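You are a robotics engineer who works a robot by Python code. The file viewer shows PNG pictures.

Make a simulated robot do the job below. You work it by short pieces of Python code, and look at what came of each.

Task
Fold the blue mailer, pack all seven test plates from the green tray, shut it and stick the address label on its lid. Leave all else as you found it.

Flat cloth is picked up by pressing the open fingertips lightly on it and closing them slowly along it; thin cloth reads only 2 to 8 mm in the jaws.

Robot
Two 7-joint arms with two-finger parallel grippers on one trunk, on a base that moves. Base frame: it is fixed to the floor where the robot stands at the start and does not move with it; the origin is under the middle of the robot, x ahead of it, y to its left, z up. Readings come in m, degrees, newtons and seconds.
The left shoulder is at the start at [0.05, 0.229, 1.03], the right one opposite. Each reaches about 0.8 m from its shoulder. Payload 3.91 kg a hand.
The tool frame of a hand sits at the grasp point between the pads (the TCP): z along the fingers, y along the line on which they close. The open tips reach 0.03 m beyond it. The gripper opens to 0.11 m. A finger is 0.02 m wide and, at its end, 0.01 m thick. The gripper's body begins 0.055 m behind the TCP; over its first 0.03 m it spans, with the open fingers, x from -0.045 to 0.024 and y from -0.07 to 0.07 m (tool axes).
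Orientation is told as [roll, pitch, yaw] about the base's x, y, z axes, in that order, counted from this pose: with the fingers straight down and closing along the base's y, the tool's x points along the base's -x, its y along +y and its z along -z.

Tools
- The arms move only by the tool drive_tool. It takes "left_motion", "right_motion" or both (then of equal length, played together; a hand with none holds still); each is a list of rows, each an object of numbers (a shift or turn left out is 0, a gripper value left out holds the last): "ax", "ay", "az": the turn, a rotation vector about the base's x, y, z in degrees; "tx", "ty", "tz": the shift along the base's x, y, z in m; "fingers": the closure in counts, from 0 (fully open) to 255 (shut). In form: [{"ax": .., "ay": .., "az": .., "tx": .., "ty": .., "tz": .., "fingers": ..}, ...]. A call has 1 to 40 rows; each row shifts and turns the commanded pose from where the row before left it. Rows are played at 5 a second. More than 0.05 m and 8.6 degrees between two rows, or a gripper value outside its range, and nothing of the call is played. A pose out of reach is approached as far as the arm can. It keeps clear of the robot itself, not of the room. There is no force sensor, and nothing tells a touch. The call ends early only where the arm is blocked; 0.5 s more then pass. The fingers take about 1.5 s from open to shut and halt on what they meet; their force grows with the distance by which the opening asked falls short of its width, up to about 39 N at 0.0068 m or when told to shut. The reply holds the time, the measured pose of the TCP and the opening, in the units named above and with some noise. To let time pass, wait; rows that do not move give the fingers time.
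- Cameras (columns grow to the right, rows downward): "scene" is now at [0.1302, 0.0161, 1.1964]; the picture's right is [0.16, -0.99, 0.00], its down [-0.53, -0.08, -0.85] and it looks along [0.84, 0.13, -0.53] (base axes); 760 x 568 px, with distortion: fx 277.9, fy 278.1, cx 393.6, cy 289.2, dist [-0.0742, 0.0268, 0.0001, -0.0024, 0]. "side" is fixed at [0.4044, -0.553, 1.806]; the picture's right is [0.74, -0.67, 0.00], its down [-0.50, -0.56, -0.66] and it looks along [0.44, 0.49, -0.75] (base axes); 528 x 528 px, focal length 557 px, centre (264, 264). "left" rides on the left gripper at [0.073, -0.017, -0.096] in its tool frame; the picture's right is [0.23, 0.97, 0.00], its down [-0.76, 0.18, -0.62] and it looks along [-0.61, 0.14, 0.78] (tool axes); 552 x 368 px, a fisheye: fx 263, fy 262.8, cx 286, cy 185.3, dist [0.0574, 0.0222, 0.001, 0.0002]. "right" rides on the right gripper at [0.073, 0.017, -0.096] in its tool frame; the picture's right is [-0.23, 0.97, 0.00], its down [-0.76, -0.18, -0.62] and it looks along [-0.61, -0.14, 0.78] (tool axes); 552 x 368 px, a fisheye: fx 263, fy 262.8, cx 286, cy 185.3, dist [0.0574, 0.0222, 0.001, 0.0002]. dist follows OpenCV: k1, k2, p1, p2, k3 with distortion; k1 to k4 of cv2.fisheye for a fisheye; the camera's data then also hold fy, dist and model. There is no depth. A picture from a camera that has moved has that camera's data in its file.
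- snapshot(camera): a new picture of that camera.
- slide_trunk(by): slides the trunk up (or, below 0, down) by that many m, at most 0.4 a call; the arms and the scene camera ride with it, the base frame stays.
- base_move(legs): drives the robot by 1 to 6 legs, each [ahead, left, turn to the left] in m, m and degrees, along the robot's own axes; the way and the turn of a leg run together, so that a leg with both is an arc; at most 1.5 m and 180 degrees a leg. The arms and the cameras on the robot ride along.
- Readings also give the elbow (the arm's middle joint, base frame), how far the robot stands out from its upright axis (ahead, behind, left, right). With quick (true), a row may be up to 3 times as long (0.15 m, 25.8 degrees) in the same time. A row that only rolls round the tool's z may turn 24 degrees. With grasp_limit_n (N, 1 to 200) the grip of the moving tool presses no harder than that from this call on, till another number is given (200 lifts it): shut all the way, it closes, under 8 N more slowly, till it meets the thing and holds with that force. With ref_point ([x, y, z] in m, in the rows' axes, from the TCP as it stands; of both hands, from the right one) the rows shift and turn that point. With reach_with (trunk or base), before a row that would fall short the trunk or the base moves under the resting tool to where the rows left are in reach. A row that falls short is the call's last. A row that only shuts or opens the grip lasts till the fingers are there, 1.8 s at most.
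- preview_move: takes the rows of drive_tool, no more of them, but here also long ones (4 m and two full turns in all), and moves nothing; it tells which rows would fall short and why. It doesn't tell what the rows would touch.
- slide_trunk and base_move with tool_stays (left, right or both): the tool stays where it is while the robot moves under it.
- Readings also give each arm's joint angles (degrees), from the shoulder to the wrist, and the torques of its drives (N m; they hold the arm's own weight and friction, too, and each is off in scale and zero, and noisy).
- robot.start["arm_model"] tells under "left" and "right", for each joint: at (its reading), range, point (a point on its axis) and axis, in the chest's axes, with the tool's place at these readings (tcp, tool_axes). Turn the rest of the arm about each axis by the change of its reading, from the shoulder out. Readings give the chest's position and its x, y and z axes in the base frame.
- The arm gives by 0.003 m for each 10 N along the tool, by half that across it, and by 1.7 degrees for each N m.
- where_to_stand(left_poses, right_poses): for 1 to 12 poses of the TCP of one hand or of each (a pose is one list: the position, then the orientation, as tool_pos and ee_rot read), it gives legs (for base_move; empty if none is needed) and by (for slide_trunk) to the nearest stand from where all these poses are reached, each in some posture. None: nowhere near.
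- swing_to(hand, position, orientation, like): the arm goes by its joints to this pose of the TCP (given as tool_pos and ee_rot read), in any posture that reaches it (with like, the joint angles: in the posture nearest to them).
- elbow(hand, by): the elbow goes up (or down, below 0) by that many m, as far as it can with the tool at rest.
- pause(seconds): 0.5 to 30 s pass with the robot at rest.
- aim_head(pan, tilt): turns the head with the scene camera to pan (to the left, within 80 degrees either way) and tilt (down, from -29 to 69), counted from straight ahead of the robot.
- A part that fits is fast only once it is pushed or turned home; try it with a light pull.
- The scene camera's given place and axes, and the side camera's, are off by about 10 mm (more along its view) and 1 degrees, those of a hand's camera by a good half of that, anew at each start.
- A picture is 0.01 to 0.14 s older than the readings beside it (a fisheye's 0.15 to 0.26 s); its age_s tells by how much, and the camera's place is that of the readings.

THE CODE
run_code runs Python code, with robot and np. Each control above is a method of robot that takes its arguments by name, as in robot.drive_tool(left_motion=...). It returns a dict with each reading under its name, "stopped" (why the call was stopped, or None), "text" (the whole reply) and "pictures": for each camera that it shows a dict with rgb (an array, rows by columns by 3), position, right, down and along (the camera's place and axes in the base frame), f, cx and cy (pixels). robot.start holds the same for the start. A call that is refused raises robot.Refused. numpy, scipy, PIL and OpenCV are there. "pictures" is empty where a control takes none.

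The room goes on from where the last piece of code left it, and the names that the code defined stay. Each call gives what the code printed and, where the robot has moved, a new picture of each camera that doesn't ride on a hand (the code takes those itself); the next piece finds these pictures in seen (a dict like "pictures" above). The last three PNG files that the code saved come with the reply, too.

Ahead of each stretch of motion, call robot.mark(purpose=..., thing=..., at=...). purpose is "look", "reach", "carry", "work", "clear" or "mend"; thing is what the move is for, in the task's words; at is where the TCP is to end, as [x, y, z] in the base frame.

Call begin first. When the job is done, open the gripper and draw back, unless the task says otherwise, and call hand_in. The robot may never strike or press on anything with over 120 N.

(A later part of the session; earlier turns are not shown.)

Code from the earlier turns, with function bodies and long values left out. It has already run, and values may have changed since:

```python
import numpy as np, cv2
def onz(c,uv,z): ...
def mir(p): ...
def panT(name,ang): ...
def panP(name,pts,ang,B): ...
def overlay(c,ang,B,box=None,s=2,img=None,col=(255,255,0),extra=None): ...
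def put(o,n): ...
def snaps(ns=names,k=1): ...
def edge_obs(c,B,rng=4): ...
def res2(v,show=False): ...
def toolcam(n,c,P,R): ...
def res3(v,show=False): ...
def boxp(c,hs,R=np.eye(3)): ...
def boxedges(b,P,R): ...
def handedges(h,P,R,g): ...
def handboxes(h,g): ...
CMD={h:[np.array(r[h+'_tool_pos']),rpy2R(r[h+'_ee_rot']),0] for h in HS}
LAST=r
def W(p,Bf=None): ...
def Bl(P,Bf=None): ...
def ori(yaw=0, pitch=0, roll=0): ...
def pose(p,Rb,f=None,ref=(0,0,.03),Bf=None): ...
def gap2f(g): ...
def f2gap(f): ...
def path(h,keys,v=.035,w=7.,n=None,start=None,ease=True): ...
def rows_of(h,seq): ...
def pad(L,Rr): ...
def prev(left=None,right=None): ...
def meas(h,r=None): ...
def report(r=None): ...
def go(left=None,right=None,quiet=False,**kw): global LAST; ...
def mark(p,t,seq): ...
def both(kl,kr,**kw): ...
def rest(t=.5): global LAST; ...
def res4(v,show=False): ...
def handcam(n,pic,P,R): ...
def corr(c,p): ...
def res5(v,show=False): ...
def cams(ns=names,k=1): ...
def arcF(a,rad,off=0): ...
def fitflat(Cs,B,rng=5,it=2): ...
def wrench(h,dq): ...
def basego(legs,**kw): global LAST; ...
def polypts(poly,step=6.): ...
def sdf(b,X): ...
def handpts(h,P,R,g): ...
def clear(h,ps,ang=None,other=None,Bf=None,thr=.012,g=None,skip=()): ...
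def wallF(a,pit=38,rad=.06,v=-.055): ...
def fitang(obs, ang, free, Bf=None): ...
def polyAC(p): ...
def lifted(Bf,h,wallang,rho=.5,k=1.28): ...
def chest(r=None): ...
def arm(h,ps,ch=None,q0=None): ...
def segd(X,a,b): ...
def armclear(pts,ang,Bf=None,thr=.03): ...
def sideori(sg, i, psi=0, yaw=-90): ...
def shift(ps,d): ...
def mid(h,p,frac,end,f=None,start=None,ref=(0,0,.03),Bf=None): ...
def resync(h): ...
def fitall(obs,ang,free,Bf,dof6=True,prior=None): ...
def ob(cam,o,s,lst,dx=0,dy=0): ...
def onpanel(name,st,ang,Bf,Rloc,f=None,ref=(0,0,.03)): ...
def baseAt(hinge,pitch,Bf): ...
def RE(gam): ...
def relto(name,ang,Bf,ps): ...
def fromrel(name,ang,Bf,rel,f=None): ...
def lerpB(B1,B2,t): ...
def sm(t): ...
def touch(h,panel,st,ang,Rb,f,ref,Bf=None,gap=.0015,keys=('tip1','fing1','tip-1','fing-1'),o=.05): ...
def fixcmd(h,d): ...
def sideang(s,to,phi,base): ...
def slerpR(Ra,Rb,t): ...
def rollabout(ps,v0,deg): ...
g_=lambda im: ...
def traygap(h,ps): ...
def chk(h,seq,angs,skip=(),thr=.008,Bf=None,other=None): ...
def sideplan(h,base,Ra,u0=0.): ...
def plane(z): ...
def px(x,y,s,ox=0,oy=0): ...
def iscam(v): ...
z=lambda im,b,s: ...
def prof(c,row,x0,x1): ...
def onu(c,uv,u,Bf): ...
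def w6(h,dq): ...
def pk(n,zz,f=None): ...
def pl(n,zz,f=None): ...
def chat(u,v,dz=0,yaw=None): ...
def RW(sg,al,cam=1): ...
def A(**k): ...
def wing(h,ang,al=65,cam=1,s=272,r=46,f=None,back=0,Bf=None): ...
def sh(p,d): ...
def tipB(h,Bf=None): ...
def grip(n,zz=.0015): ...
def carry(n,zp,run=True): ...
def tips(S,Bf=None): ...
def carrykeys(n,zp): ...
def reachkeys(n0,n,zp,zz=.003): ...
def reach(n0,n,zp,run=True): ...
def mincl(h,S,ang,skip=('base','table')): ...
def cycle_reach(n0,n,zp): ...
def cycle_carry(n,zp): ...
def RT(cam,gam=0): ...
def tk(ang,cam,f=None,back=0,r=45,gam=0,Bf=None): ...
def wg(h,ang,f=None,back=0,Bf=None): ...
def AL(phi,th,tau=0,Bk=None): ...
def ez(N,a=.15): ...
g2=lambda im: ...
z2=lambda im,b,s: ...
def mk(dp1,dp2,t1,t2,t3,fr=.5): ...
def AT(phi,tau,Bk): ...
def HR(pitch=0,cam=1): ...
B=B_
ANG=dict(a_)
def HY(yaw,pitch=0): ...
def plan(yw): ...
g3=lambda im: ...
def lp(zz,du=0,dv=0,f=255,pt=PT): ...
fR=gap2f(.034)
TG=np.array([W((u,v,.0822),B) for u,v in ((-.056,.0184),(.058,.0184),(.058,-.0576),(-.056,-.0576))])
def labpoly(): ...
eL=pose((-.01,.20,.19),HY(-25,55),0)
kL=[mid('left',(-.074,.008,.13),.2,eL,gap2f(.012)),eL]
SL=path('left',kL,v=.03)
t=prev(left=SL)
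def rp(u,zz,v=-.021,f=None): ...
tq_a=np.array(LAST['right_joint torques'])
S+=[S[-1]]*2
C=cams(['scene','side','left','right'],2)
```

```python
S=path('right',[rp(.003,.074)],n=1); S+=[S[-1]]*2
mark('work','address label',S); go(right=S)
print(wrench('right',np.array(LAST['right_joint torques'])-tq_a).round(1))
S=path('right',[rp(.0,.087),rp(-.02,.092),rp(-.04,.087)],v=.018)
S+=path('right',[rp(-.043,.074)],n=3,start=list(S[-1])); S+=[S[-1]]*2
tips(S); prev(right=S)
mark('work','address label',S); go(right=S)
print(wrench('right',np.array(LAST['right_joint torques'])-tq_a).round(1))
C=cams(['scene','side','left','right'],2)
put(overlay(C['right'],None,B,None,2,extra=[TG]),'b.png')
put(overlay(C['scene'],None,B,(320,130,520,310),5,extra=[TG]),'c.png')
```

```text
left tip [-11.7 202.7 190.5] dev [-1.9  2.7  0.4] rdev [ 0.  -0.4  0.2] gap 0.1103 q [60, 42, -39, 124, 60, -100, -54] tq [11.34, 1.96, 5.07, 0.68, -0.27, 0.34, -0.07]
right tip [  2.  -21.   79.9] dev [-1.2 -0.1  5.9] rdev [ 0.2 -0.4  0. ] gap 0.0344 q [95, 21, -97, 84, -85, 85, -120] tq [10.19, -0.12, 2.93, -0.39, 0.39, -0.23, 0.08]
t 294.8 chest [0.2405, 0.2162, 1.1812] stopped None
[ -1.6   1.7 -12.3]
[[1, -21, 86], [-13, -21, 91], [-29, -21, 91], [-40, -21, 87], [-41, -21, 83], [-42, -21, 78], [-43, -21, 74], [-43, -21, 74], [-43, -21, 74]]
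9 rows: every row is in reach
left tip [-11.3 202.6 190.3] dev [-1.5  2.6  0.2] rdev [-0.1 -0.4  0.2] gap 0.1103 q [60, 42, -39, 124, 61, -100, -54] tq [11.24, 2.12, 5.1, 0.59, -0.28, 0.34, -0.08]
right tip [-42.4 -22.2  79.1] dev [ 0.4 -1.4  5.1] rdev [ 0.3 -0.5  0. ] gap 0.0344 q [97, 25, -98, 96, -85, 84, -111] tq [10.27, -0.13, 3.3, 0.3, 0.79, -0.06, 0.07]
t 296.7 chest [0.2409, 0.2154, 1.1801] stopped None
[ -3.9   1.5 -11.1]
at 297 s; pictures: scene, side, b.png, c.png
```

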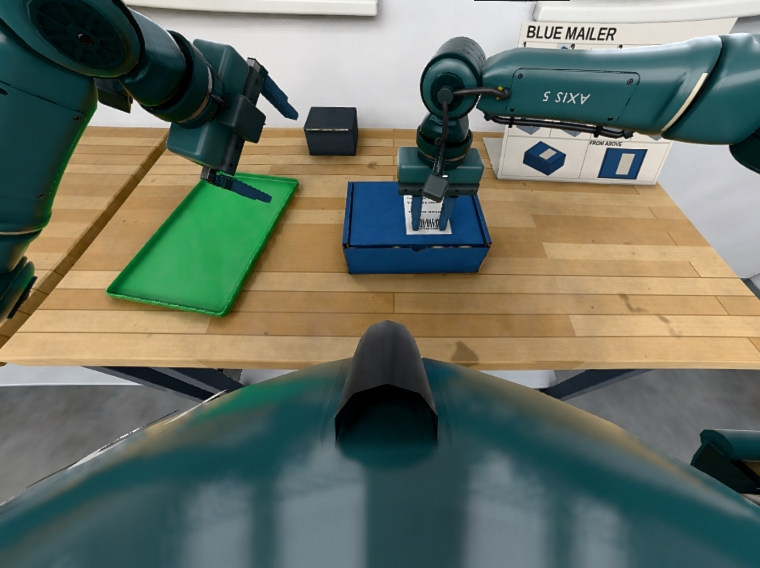

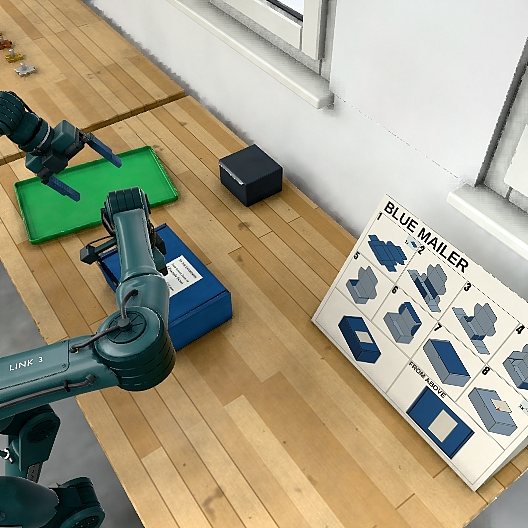

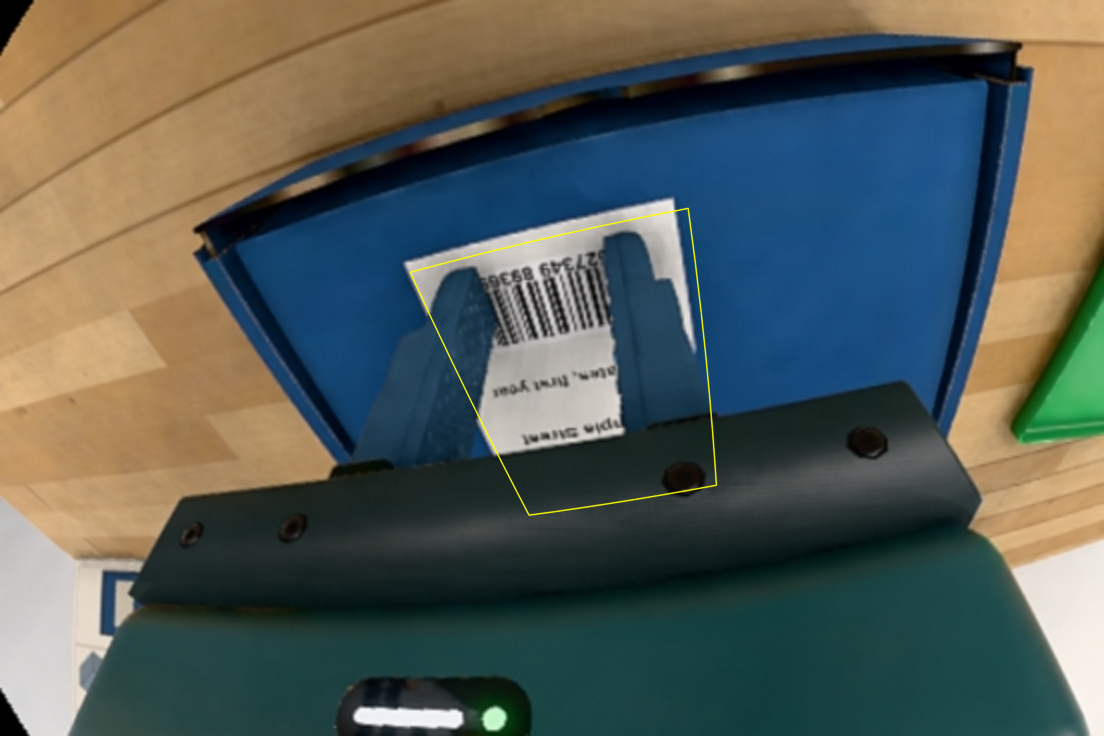

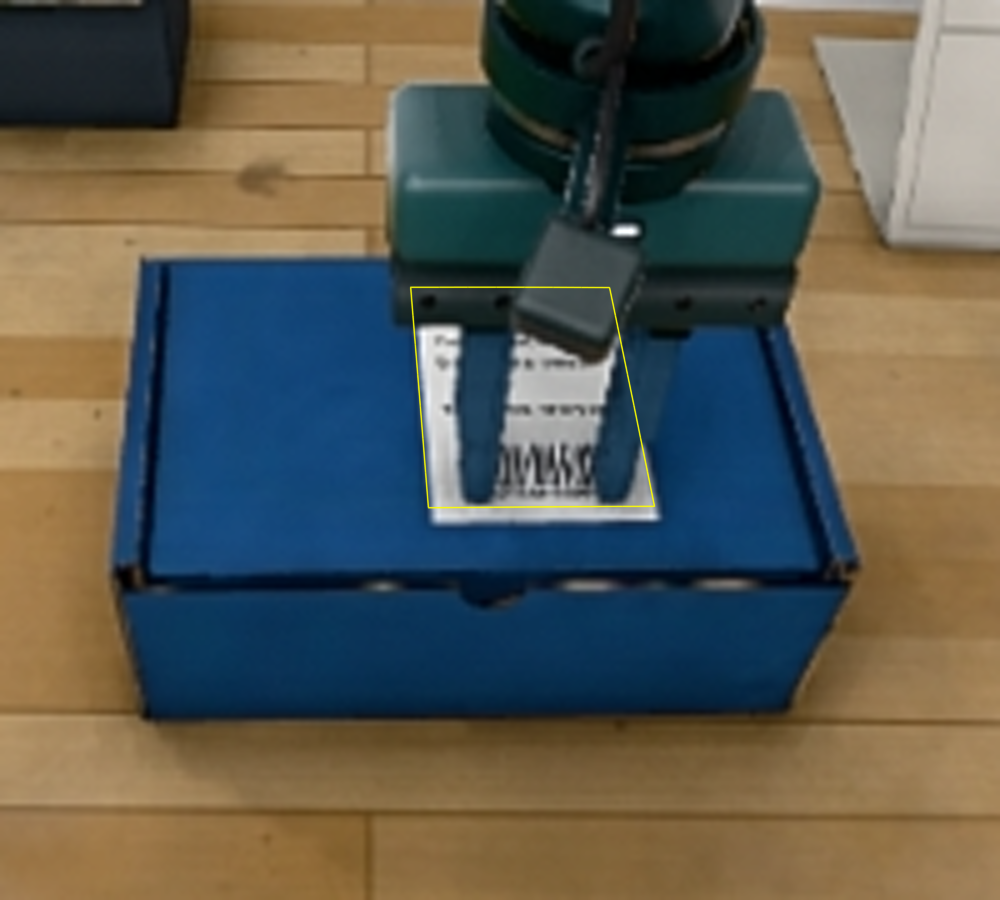

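```python
Cb=cams(['scene','side'],4)
S=path('right',[rp(-.041,.0772),rp(-.024,.0775)],v=.006)
tips(S)
mark('work','address label',S); go(right=S)
print(wrench('right',np.array(LAST['right_joint torques'])-tq_a).round(1))
C=cams(['scene','side','left','right'],4)
put(overlay(C['right'],None,B,None,2,extra=[TG]),'b.png')
put(np.vstack([overlay(c['scene'],None,B,(330,200,510,290),6,extra=[TG]) for c in (Cb,C)]),'c.png')
```

```text
[[-41, -21, 77], [-38, -21, 77], [-34, -21, 77], [-28, -21, 77], [-24, -21, 78]]
left tip [-11.6 202.7 190.7] dev [-1.8  2.7  0.6] rdev [ 0.  -0.4  0.2] gap 0.1103 q [60, 42, -39, 123, 61, -100, -54] tq [11.31, 1.65, 5.1, 0.62, -0.29, 0.34, -0.07]
right tip [-26.7 -21.   79.9] dev [-2.6 -0.2  2.4] rdev [ 0.2  0.2 -0.1] gap 0.0344 q [96, 24, -98, 91, -84, 84, -114] tq [13.29, 0.1, 5.38, -2.43, -0.65, -0.51, -0.04]
t 298.1 chest [0.2406, 0.2154, 1.18] stopped None
[ 3.   1.  -6.6]
at 298 s; pictures: scene, side, b.png, c.png
```

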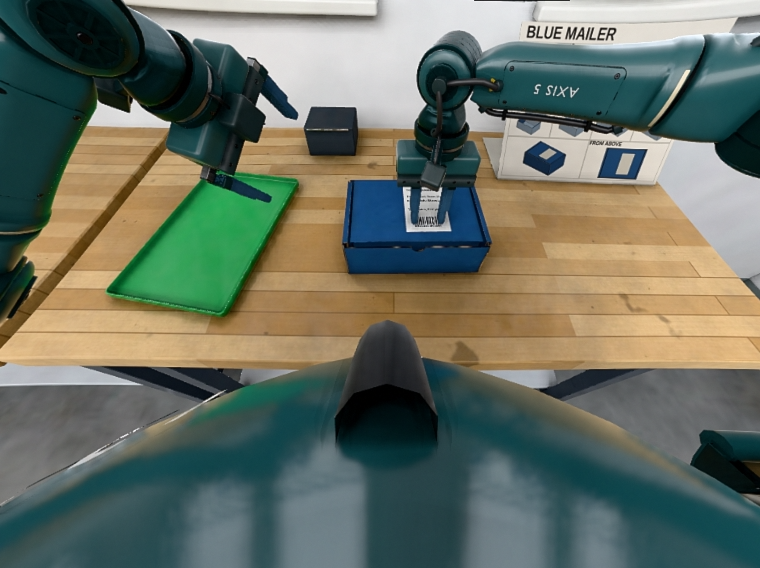

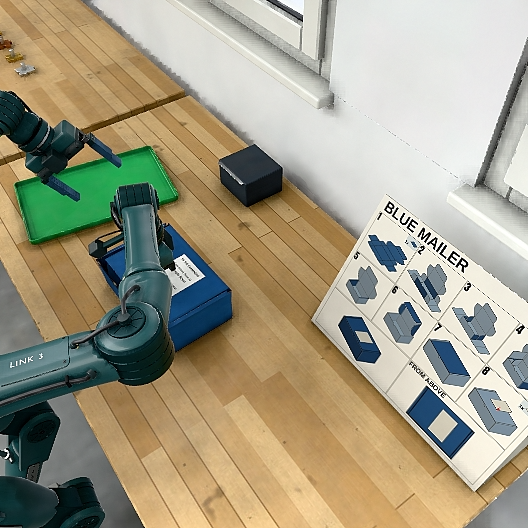

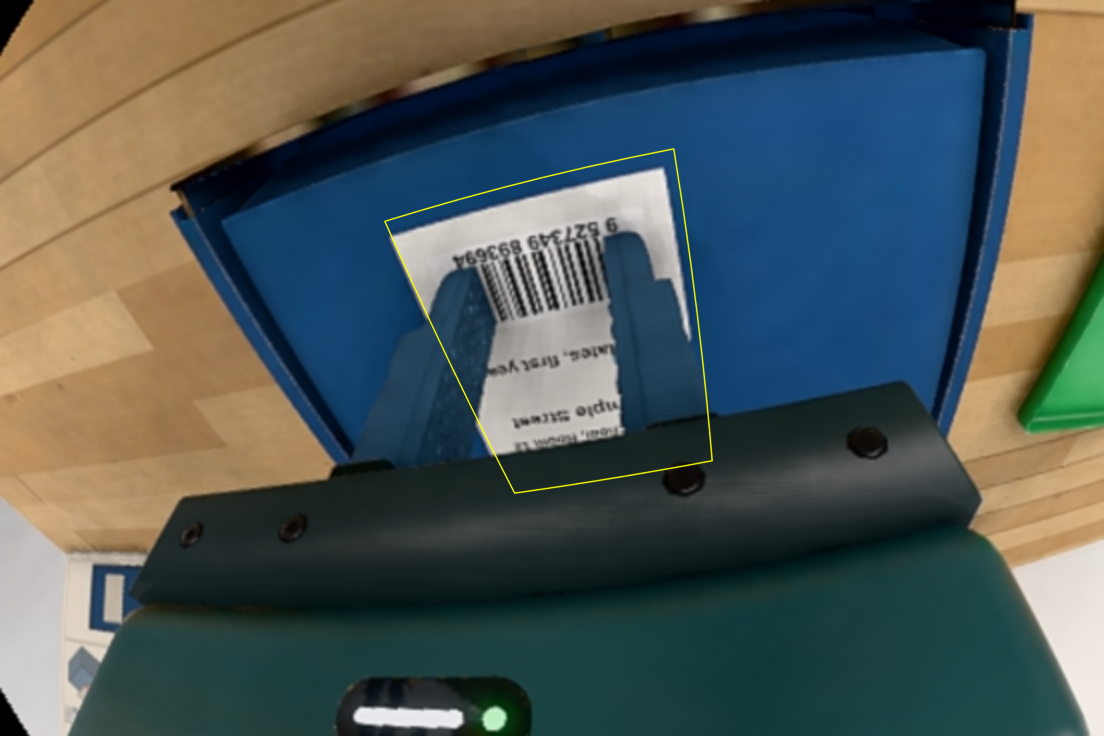

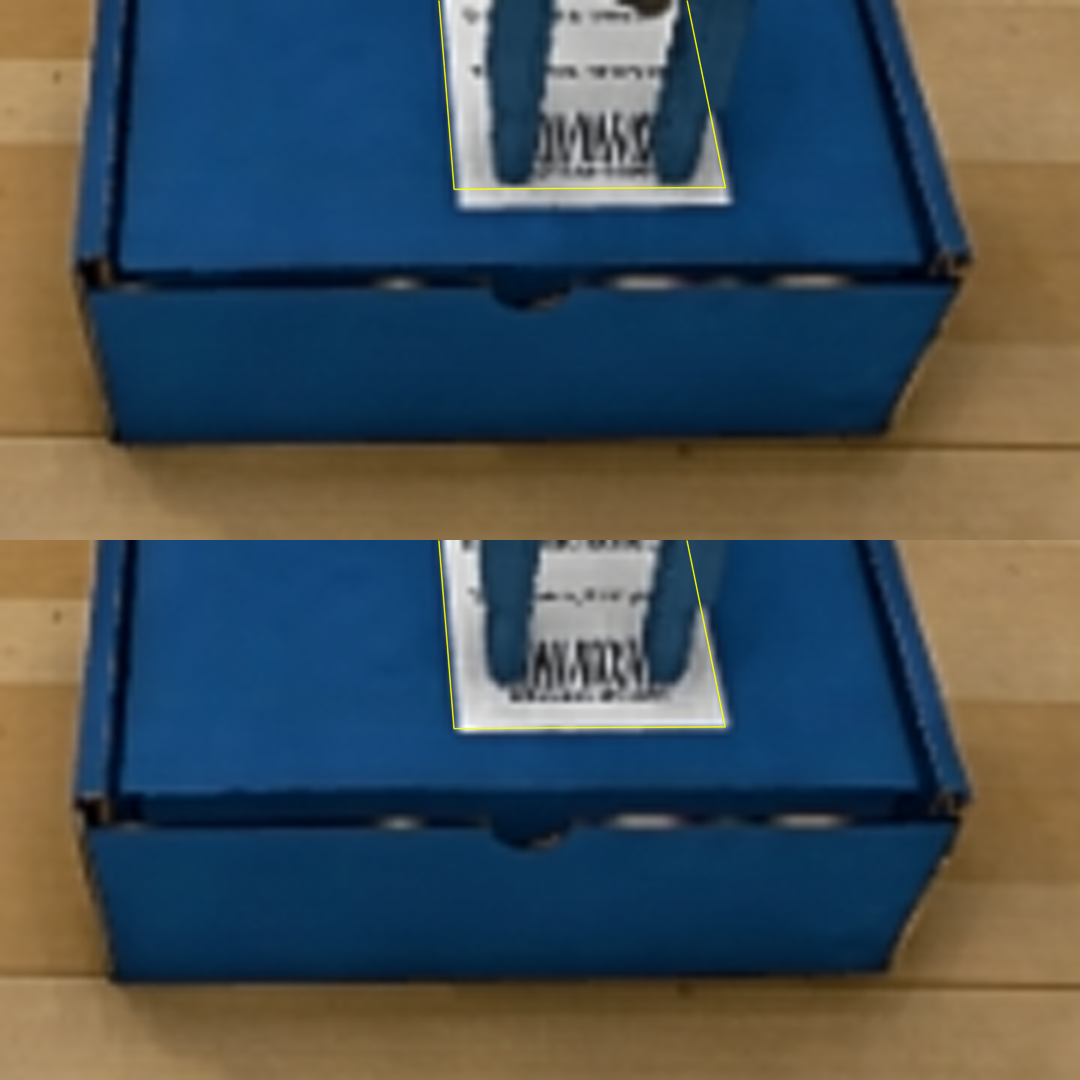

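```python
S=path('right',[rp(-.044,.0772)],v=.006); S+=[S[-1]]
tips(S)
mark('work','address label',S); go(right=S)
print(wrench('right',np.array(LAST['right_joint torques'])-tq_a).round(1))
C=cams(['scene','side','left','right'],4)
put(overlay(C['right'],None,B,None,2,extra=[TG]),'b.png')
put(np.vstack([overlay(c['scene'],None,B,(330,200,510,290),6,extra=[TG]) for c in (Cb,C)]),'c.png')
put(overlay(C['left'],ANG,B,(150,70,340,260),5,extra=[TG]),'a.png')
```

```text
[[-28, -21, 77], [-34, -21, 77], [-40, -21, 77], [-44, -21, 77], [-44, -21, 77]]
left tip [-11.2 202.6 190.4] dev [-1.4  2.6  0.3] rdev [-0.1 -0.4  0.2] gap 0.1103 q [60, 42, -39, 123, 61, -100, -54] tq [11.55, 1.91, 5.04, 0.7, -0.29, 0.33, -0.06]
right tip [-43.6 -21.   80.2] dev [ 0.3 -0.   3. ] rdev [ 0.  -0.3  0.2] gap 0.0344 q [96, 25, -98, 96, -85, 84, -111] tq [12.1, 0.11, 4.83, -0.93, 0.74, 0.1, 0.05]
t 299.2 chest [0.241, 0.2153, 1.18] stopped None
[-3.8  0.6 -6. ]
at 299 s; pictures: scene, side, b.png, c.png, a.png
```

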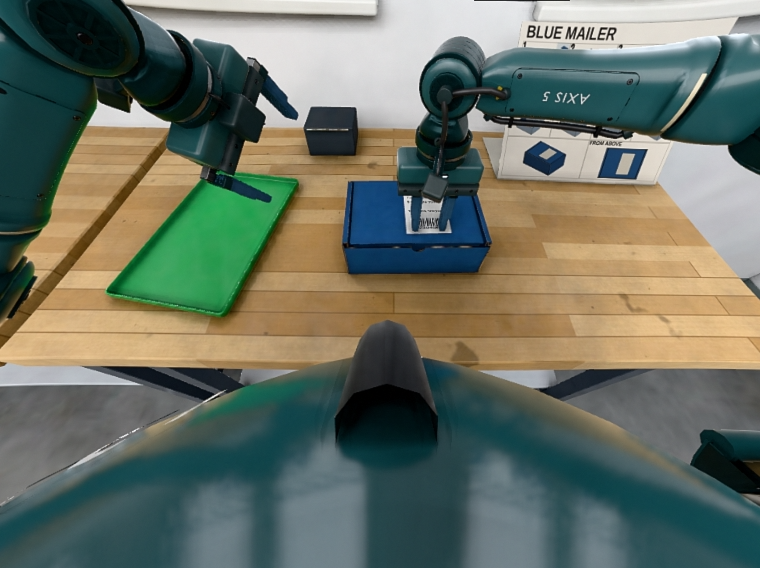

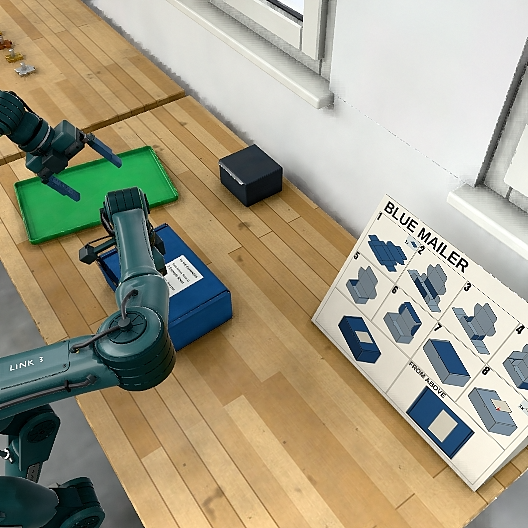

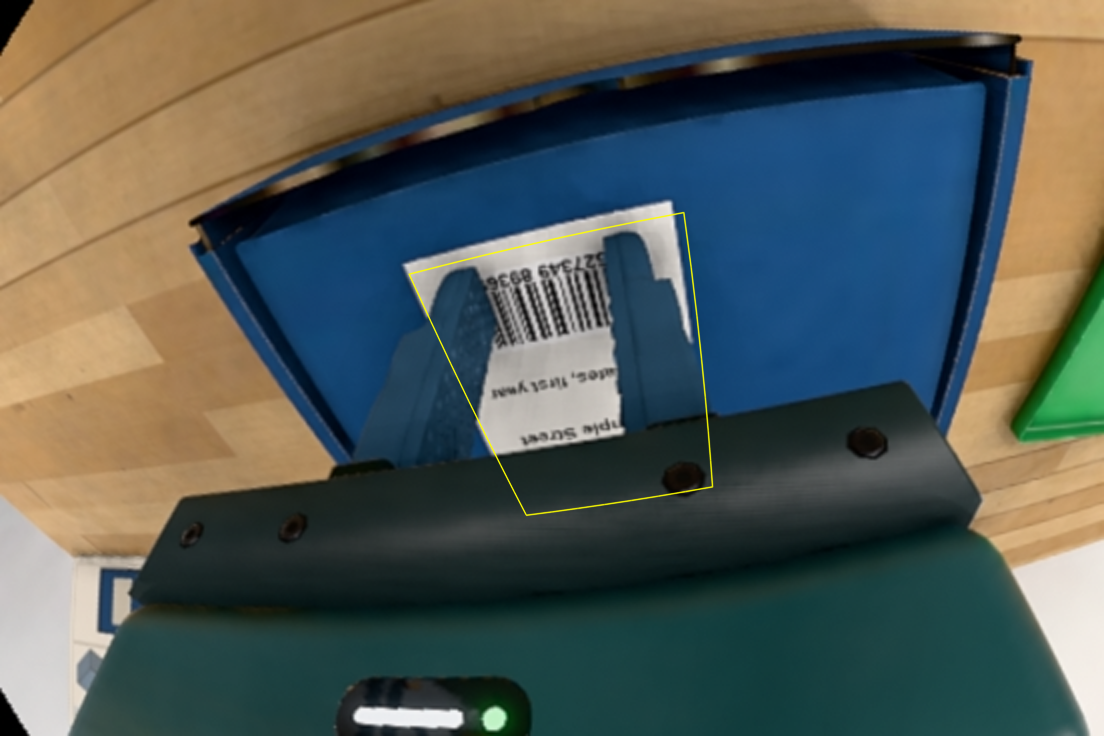

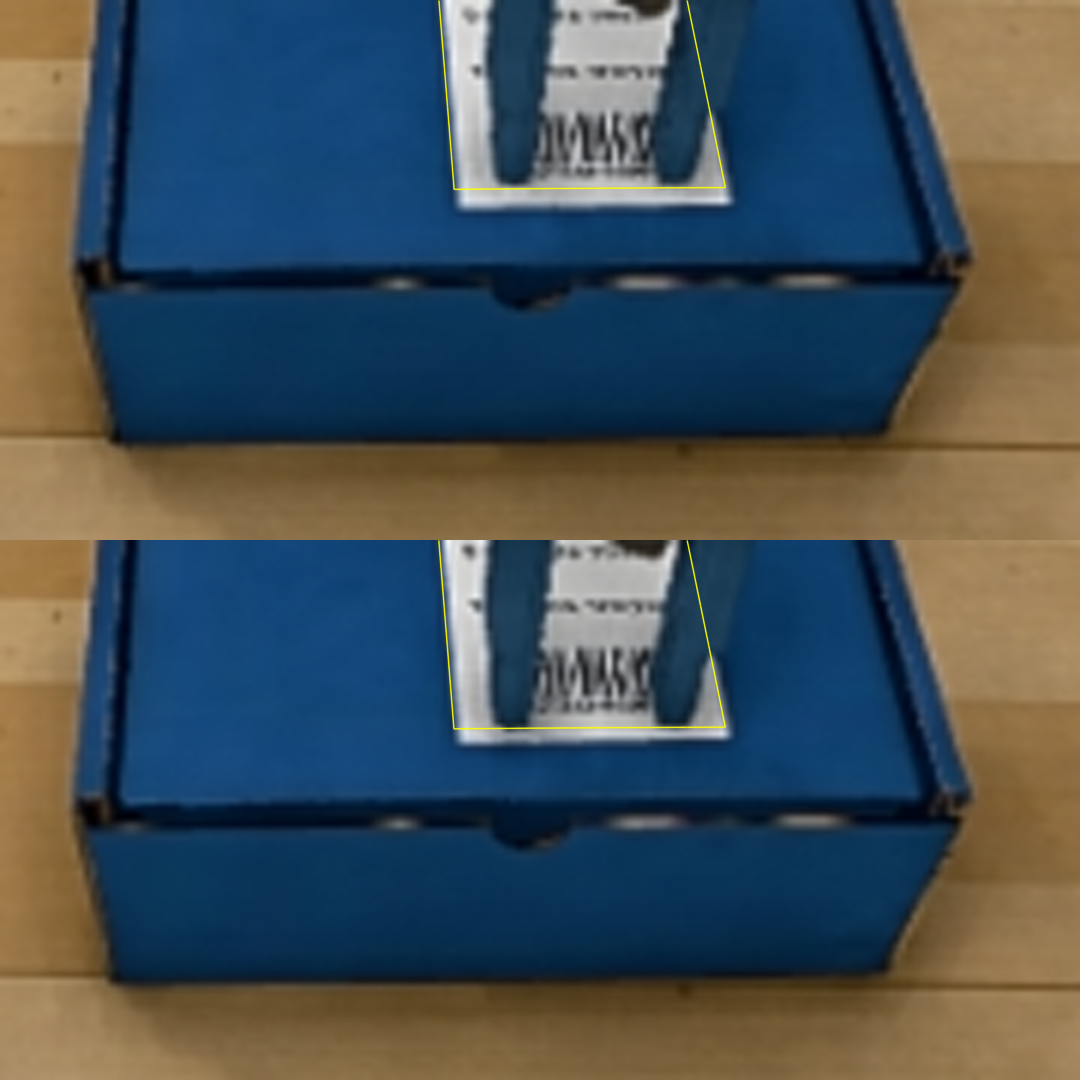

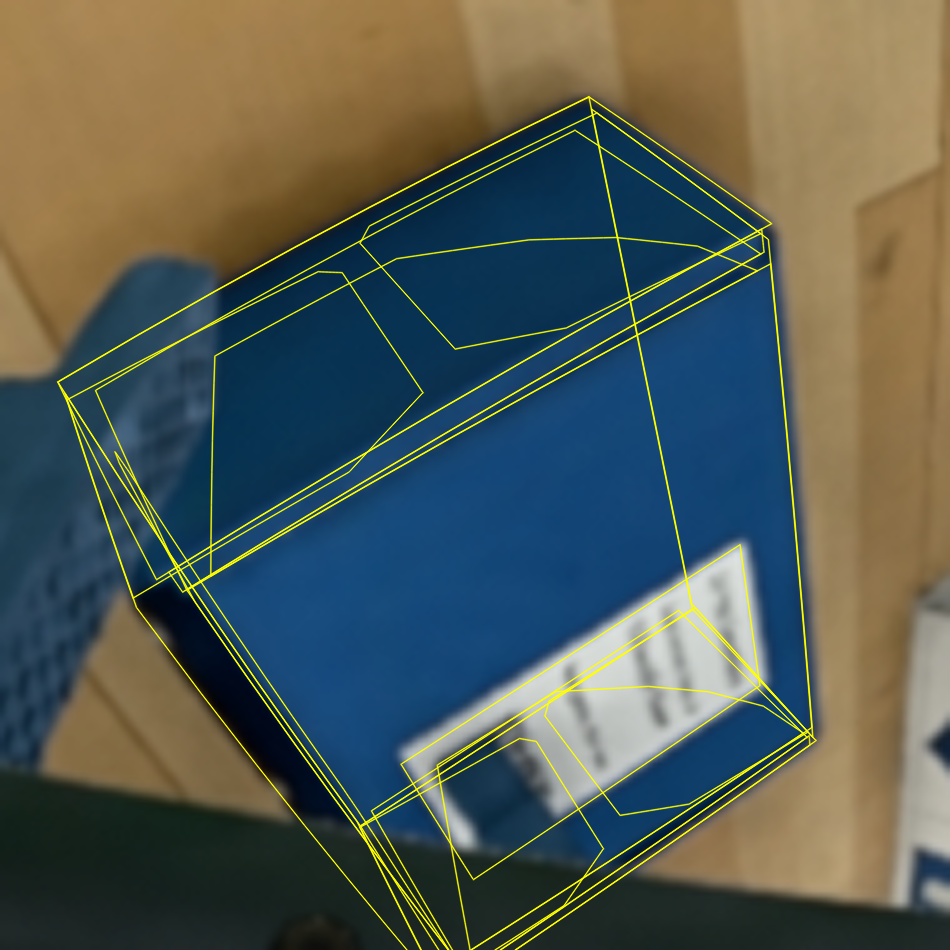

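```python
S1=path('right',[rp(-.048,.0772)],n=1)
eR=pose((-.05,-.20,.20),ori(0),0)
S2=path('right',[rp(-.049,.09),pose((-.05,-.04,.135),ori(0),gap2f(.05)),eR],v=.03,start=list(S1[-1]))
S=S1+S2; tips(S); t=prev(right=S)
if 'every row' in t:
    mark('clear','address label',S); go(right=S)
    C=cams(['scene','side','left','right'],4)
    put(overlay(C['right'],None,B,None,2,extra=[TG]),'b.png')
    put(overlay(C['scene'],None,B,(320,150,520,300),5,extra=[TG]),'c.png')
    put(overlay(C['side'],None,B,(70,200,260,380),5,extra=[TG]),'a.png')
```

```text
[[-48, -21, 77], [-49, -21, 86], [-50, -26, 112], [-50, -40, 135], [-50, -56, 151], [-50, -76, 166], [-50, -99, 179], [-50, -126, 189], [-50, -157, 196], [-50, -188, 200], [-50, -200, 200]]
11 rows: every row is in reach
left tip [-11.1 202.6 190.3] dev [-1.3  2.6  0.2] rdev [-0.1 -0.4  0.2] gap 0.1103 q [60, 42, -39, 124, 61, -100, -54] tq [11.82, 1.4, 5.0, 0.65, -0.31, 0.32, -0.06]
right tip [ -51.4 -202.3  200.1] dev [-1.6 -2.5  0.1] rdev [ 0.4 -0.3  0.3] gap 0.11 q [108, 52, -92, 100, -76, 100, -132] tq [12.27, -1.7, 6.78, -2.27, 0.01, -0.03, -0.01]
t 301.8 chest [0.2423, 0.2156, 1.1804] stopped None
at 302 s; pictures: scene, side, b.png, c.png, a.png
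```

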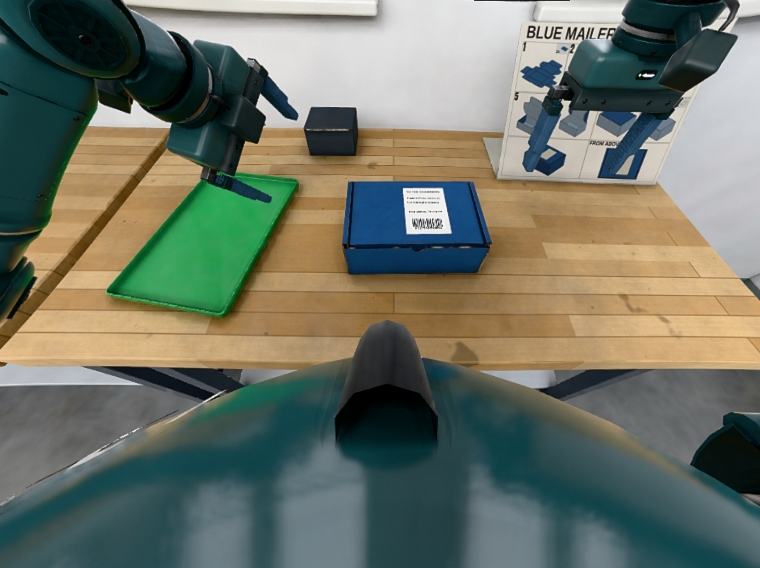

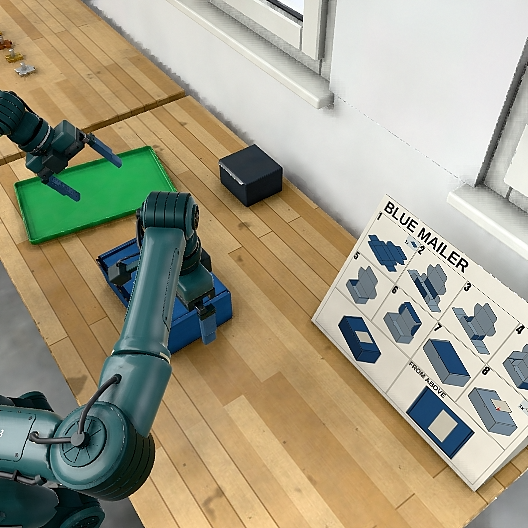

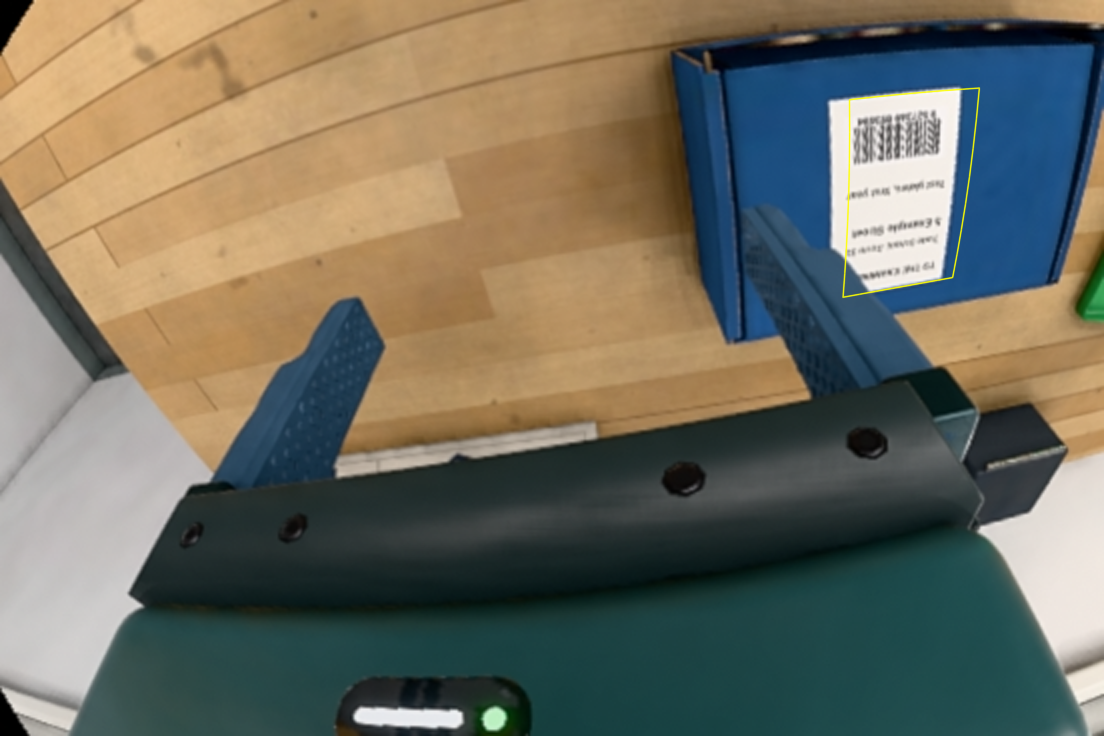

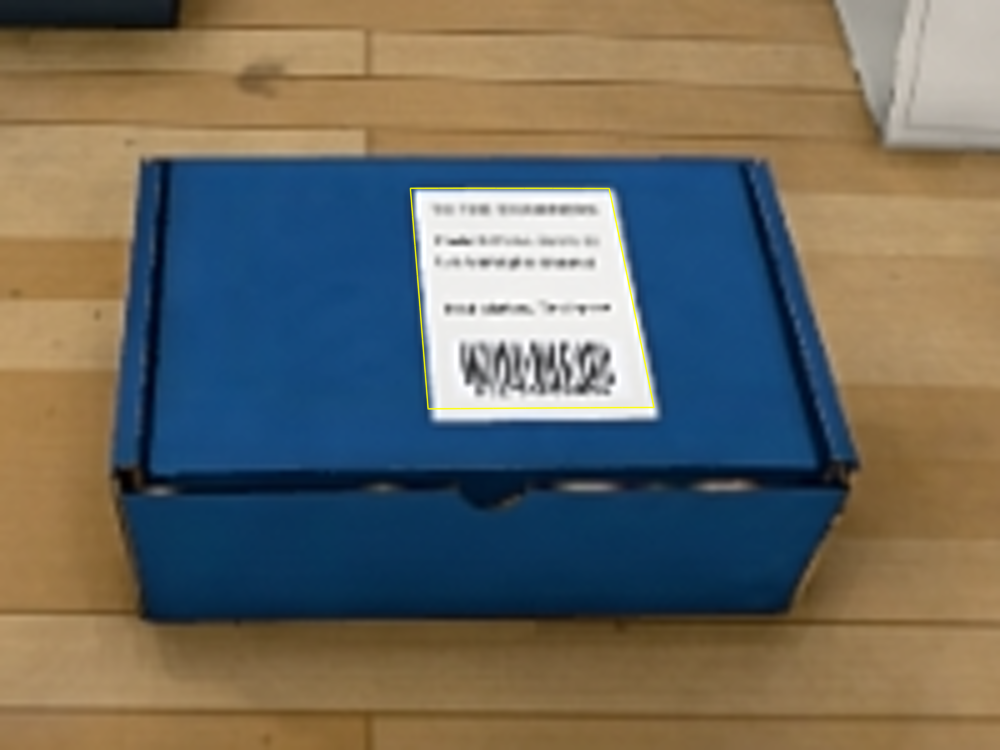

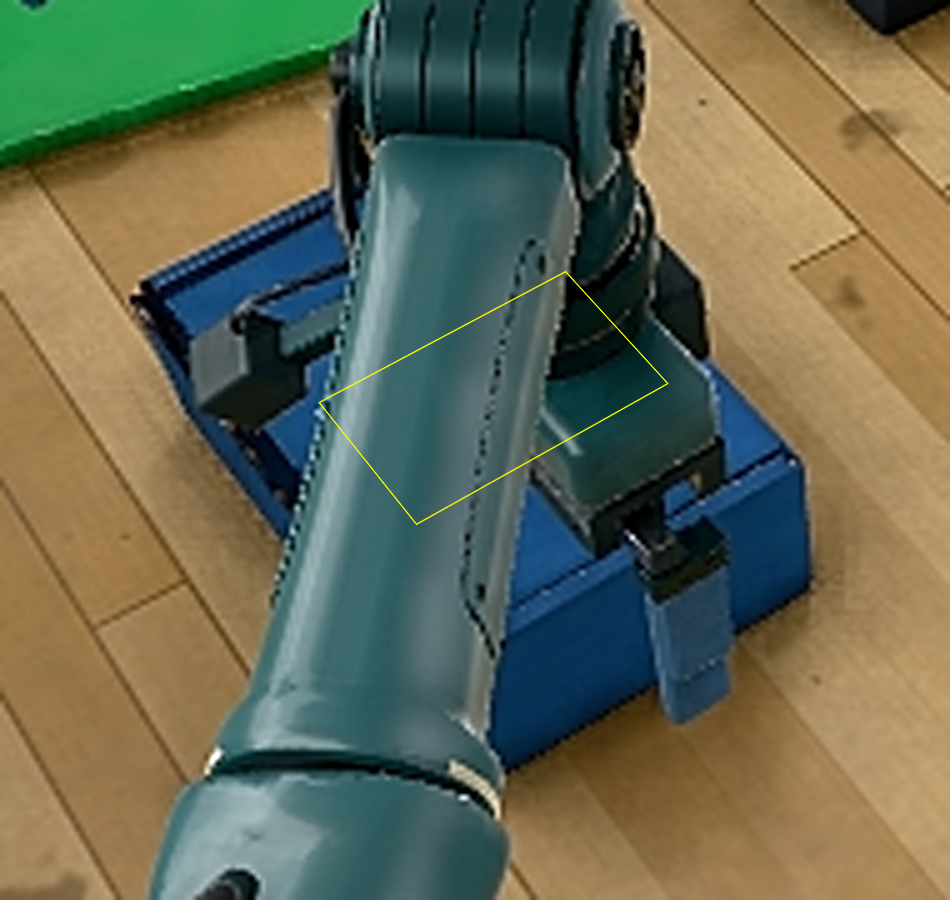

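```python
C2=cams(['scene','side','left','right'],6)
put(np.hstack([cv2.resize(robot.start['pictures']['side']['rgb'],None,fx=1.4,fy=1.4),cv2.resize(C2['side']['rgb'],None,fx=1.4,fy=1.4)]),'a.png')
put(np.vstack([z(c['scene']['rgb'],(325,170,505,285),5) for c in (C,C2)]),'c.png')
put(z(C2['right']['rgb'],(320,0,552,190),4.5),'b.png')
c=C2['scene']
for nm,pp in dict(label=[(415,191),(614,191),(658,418),(434,420)],lid=[(170,161),(745,160),(822,468),(152,472)]).items():
    X=np.array([Bl(onz(c,np.array([320+(x+.5)/5-.5,150+(y+.5)/5-.5]),B[0][2]+.081)) for x,y in pp]).reshape(4,3); print(nm,(X[:,:2]*1000).round().tolist(),(X[:,:2].mean(0)*1000).round(1))
```

```text
label [[58.0, 16.0], [58.0, -60.0], [-60.0, -59.0], [-60.0, 16.0]] [ -1.1 -21.4]
lid [[77.0, 110.0], [77.0, -115.0], [-82.0, -110.0], [-81.0, 108.0]] [-2.4 -1.7]
at 302 s; pictures: a.png, c.png, b.png
```

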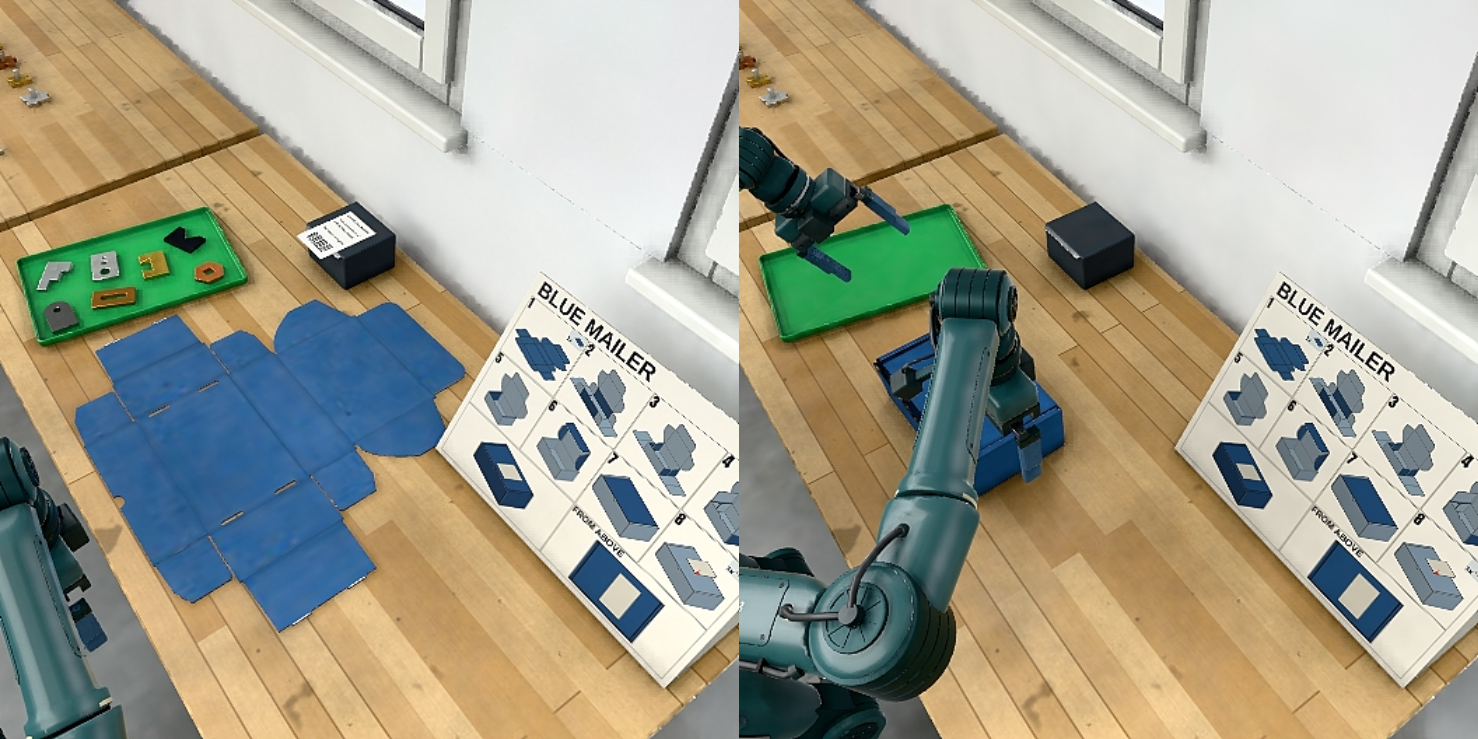

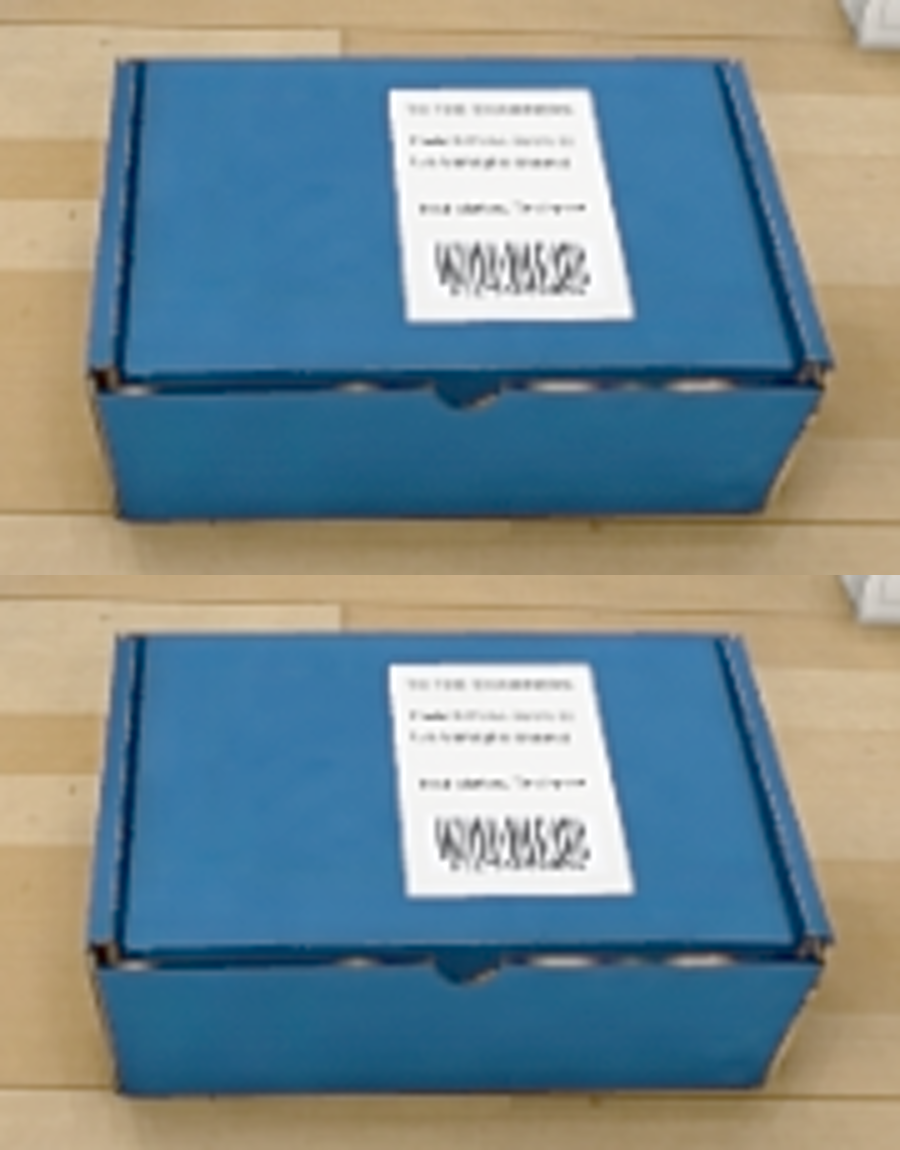

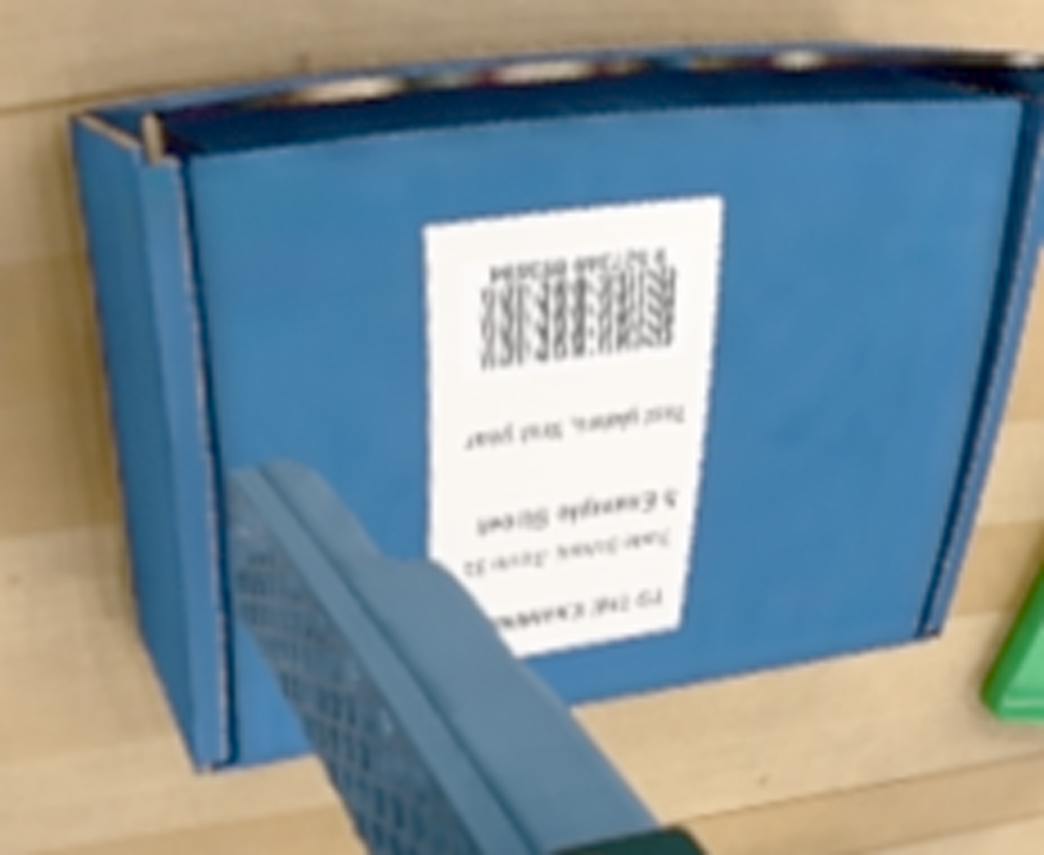

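Request:
hand_in()

```text
Handed in.
```

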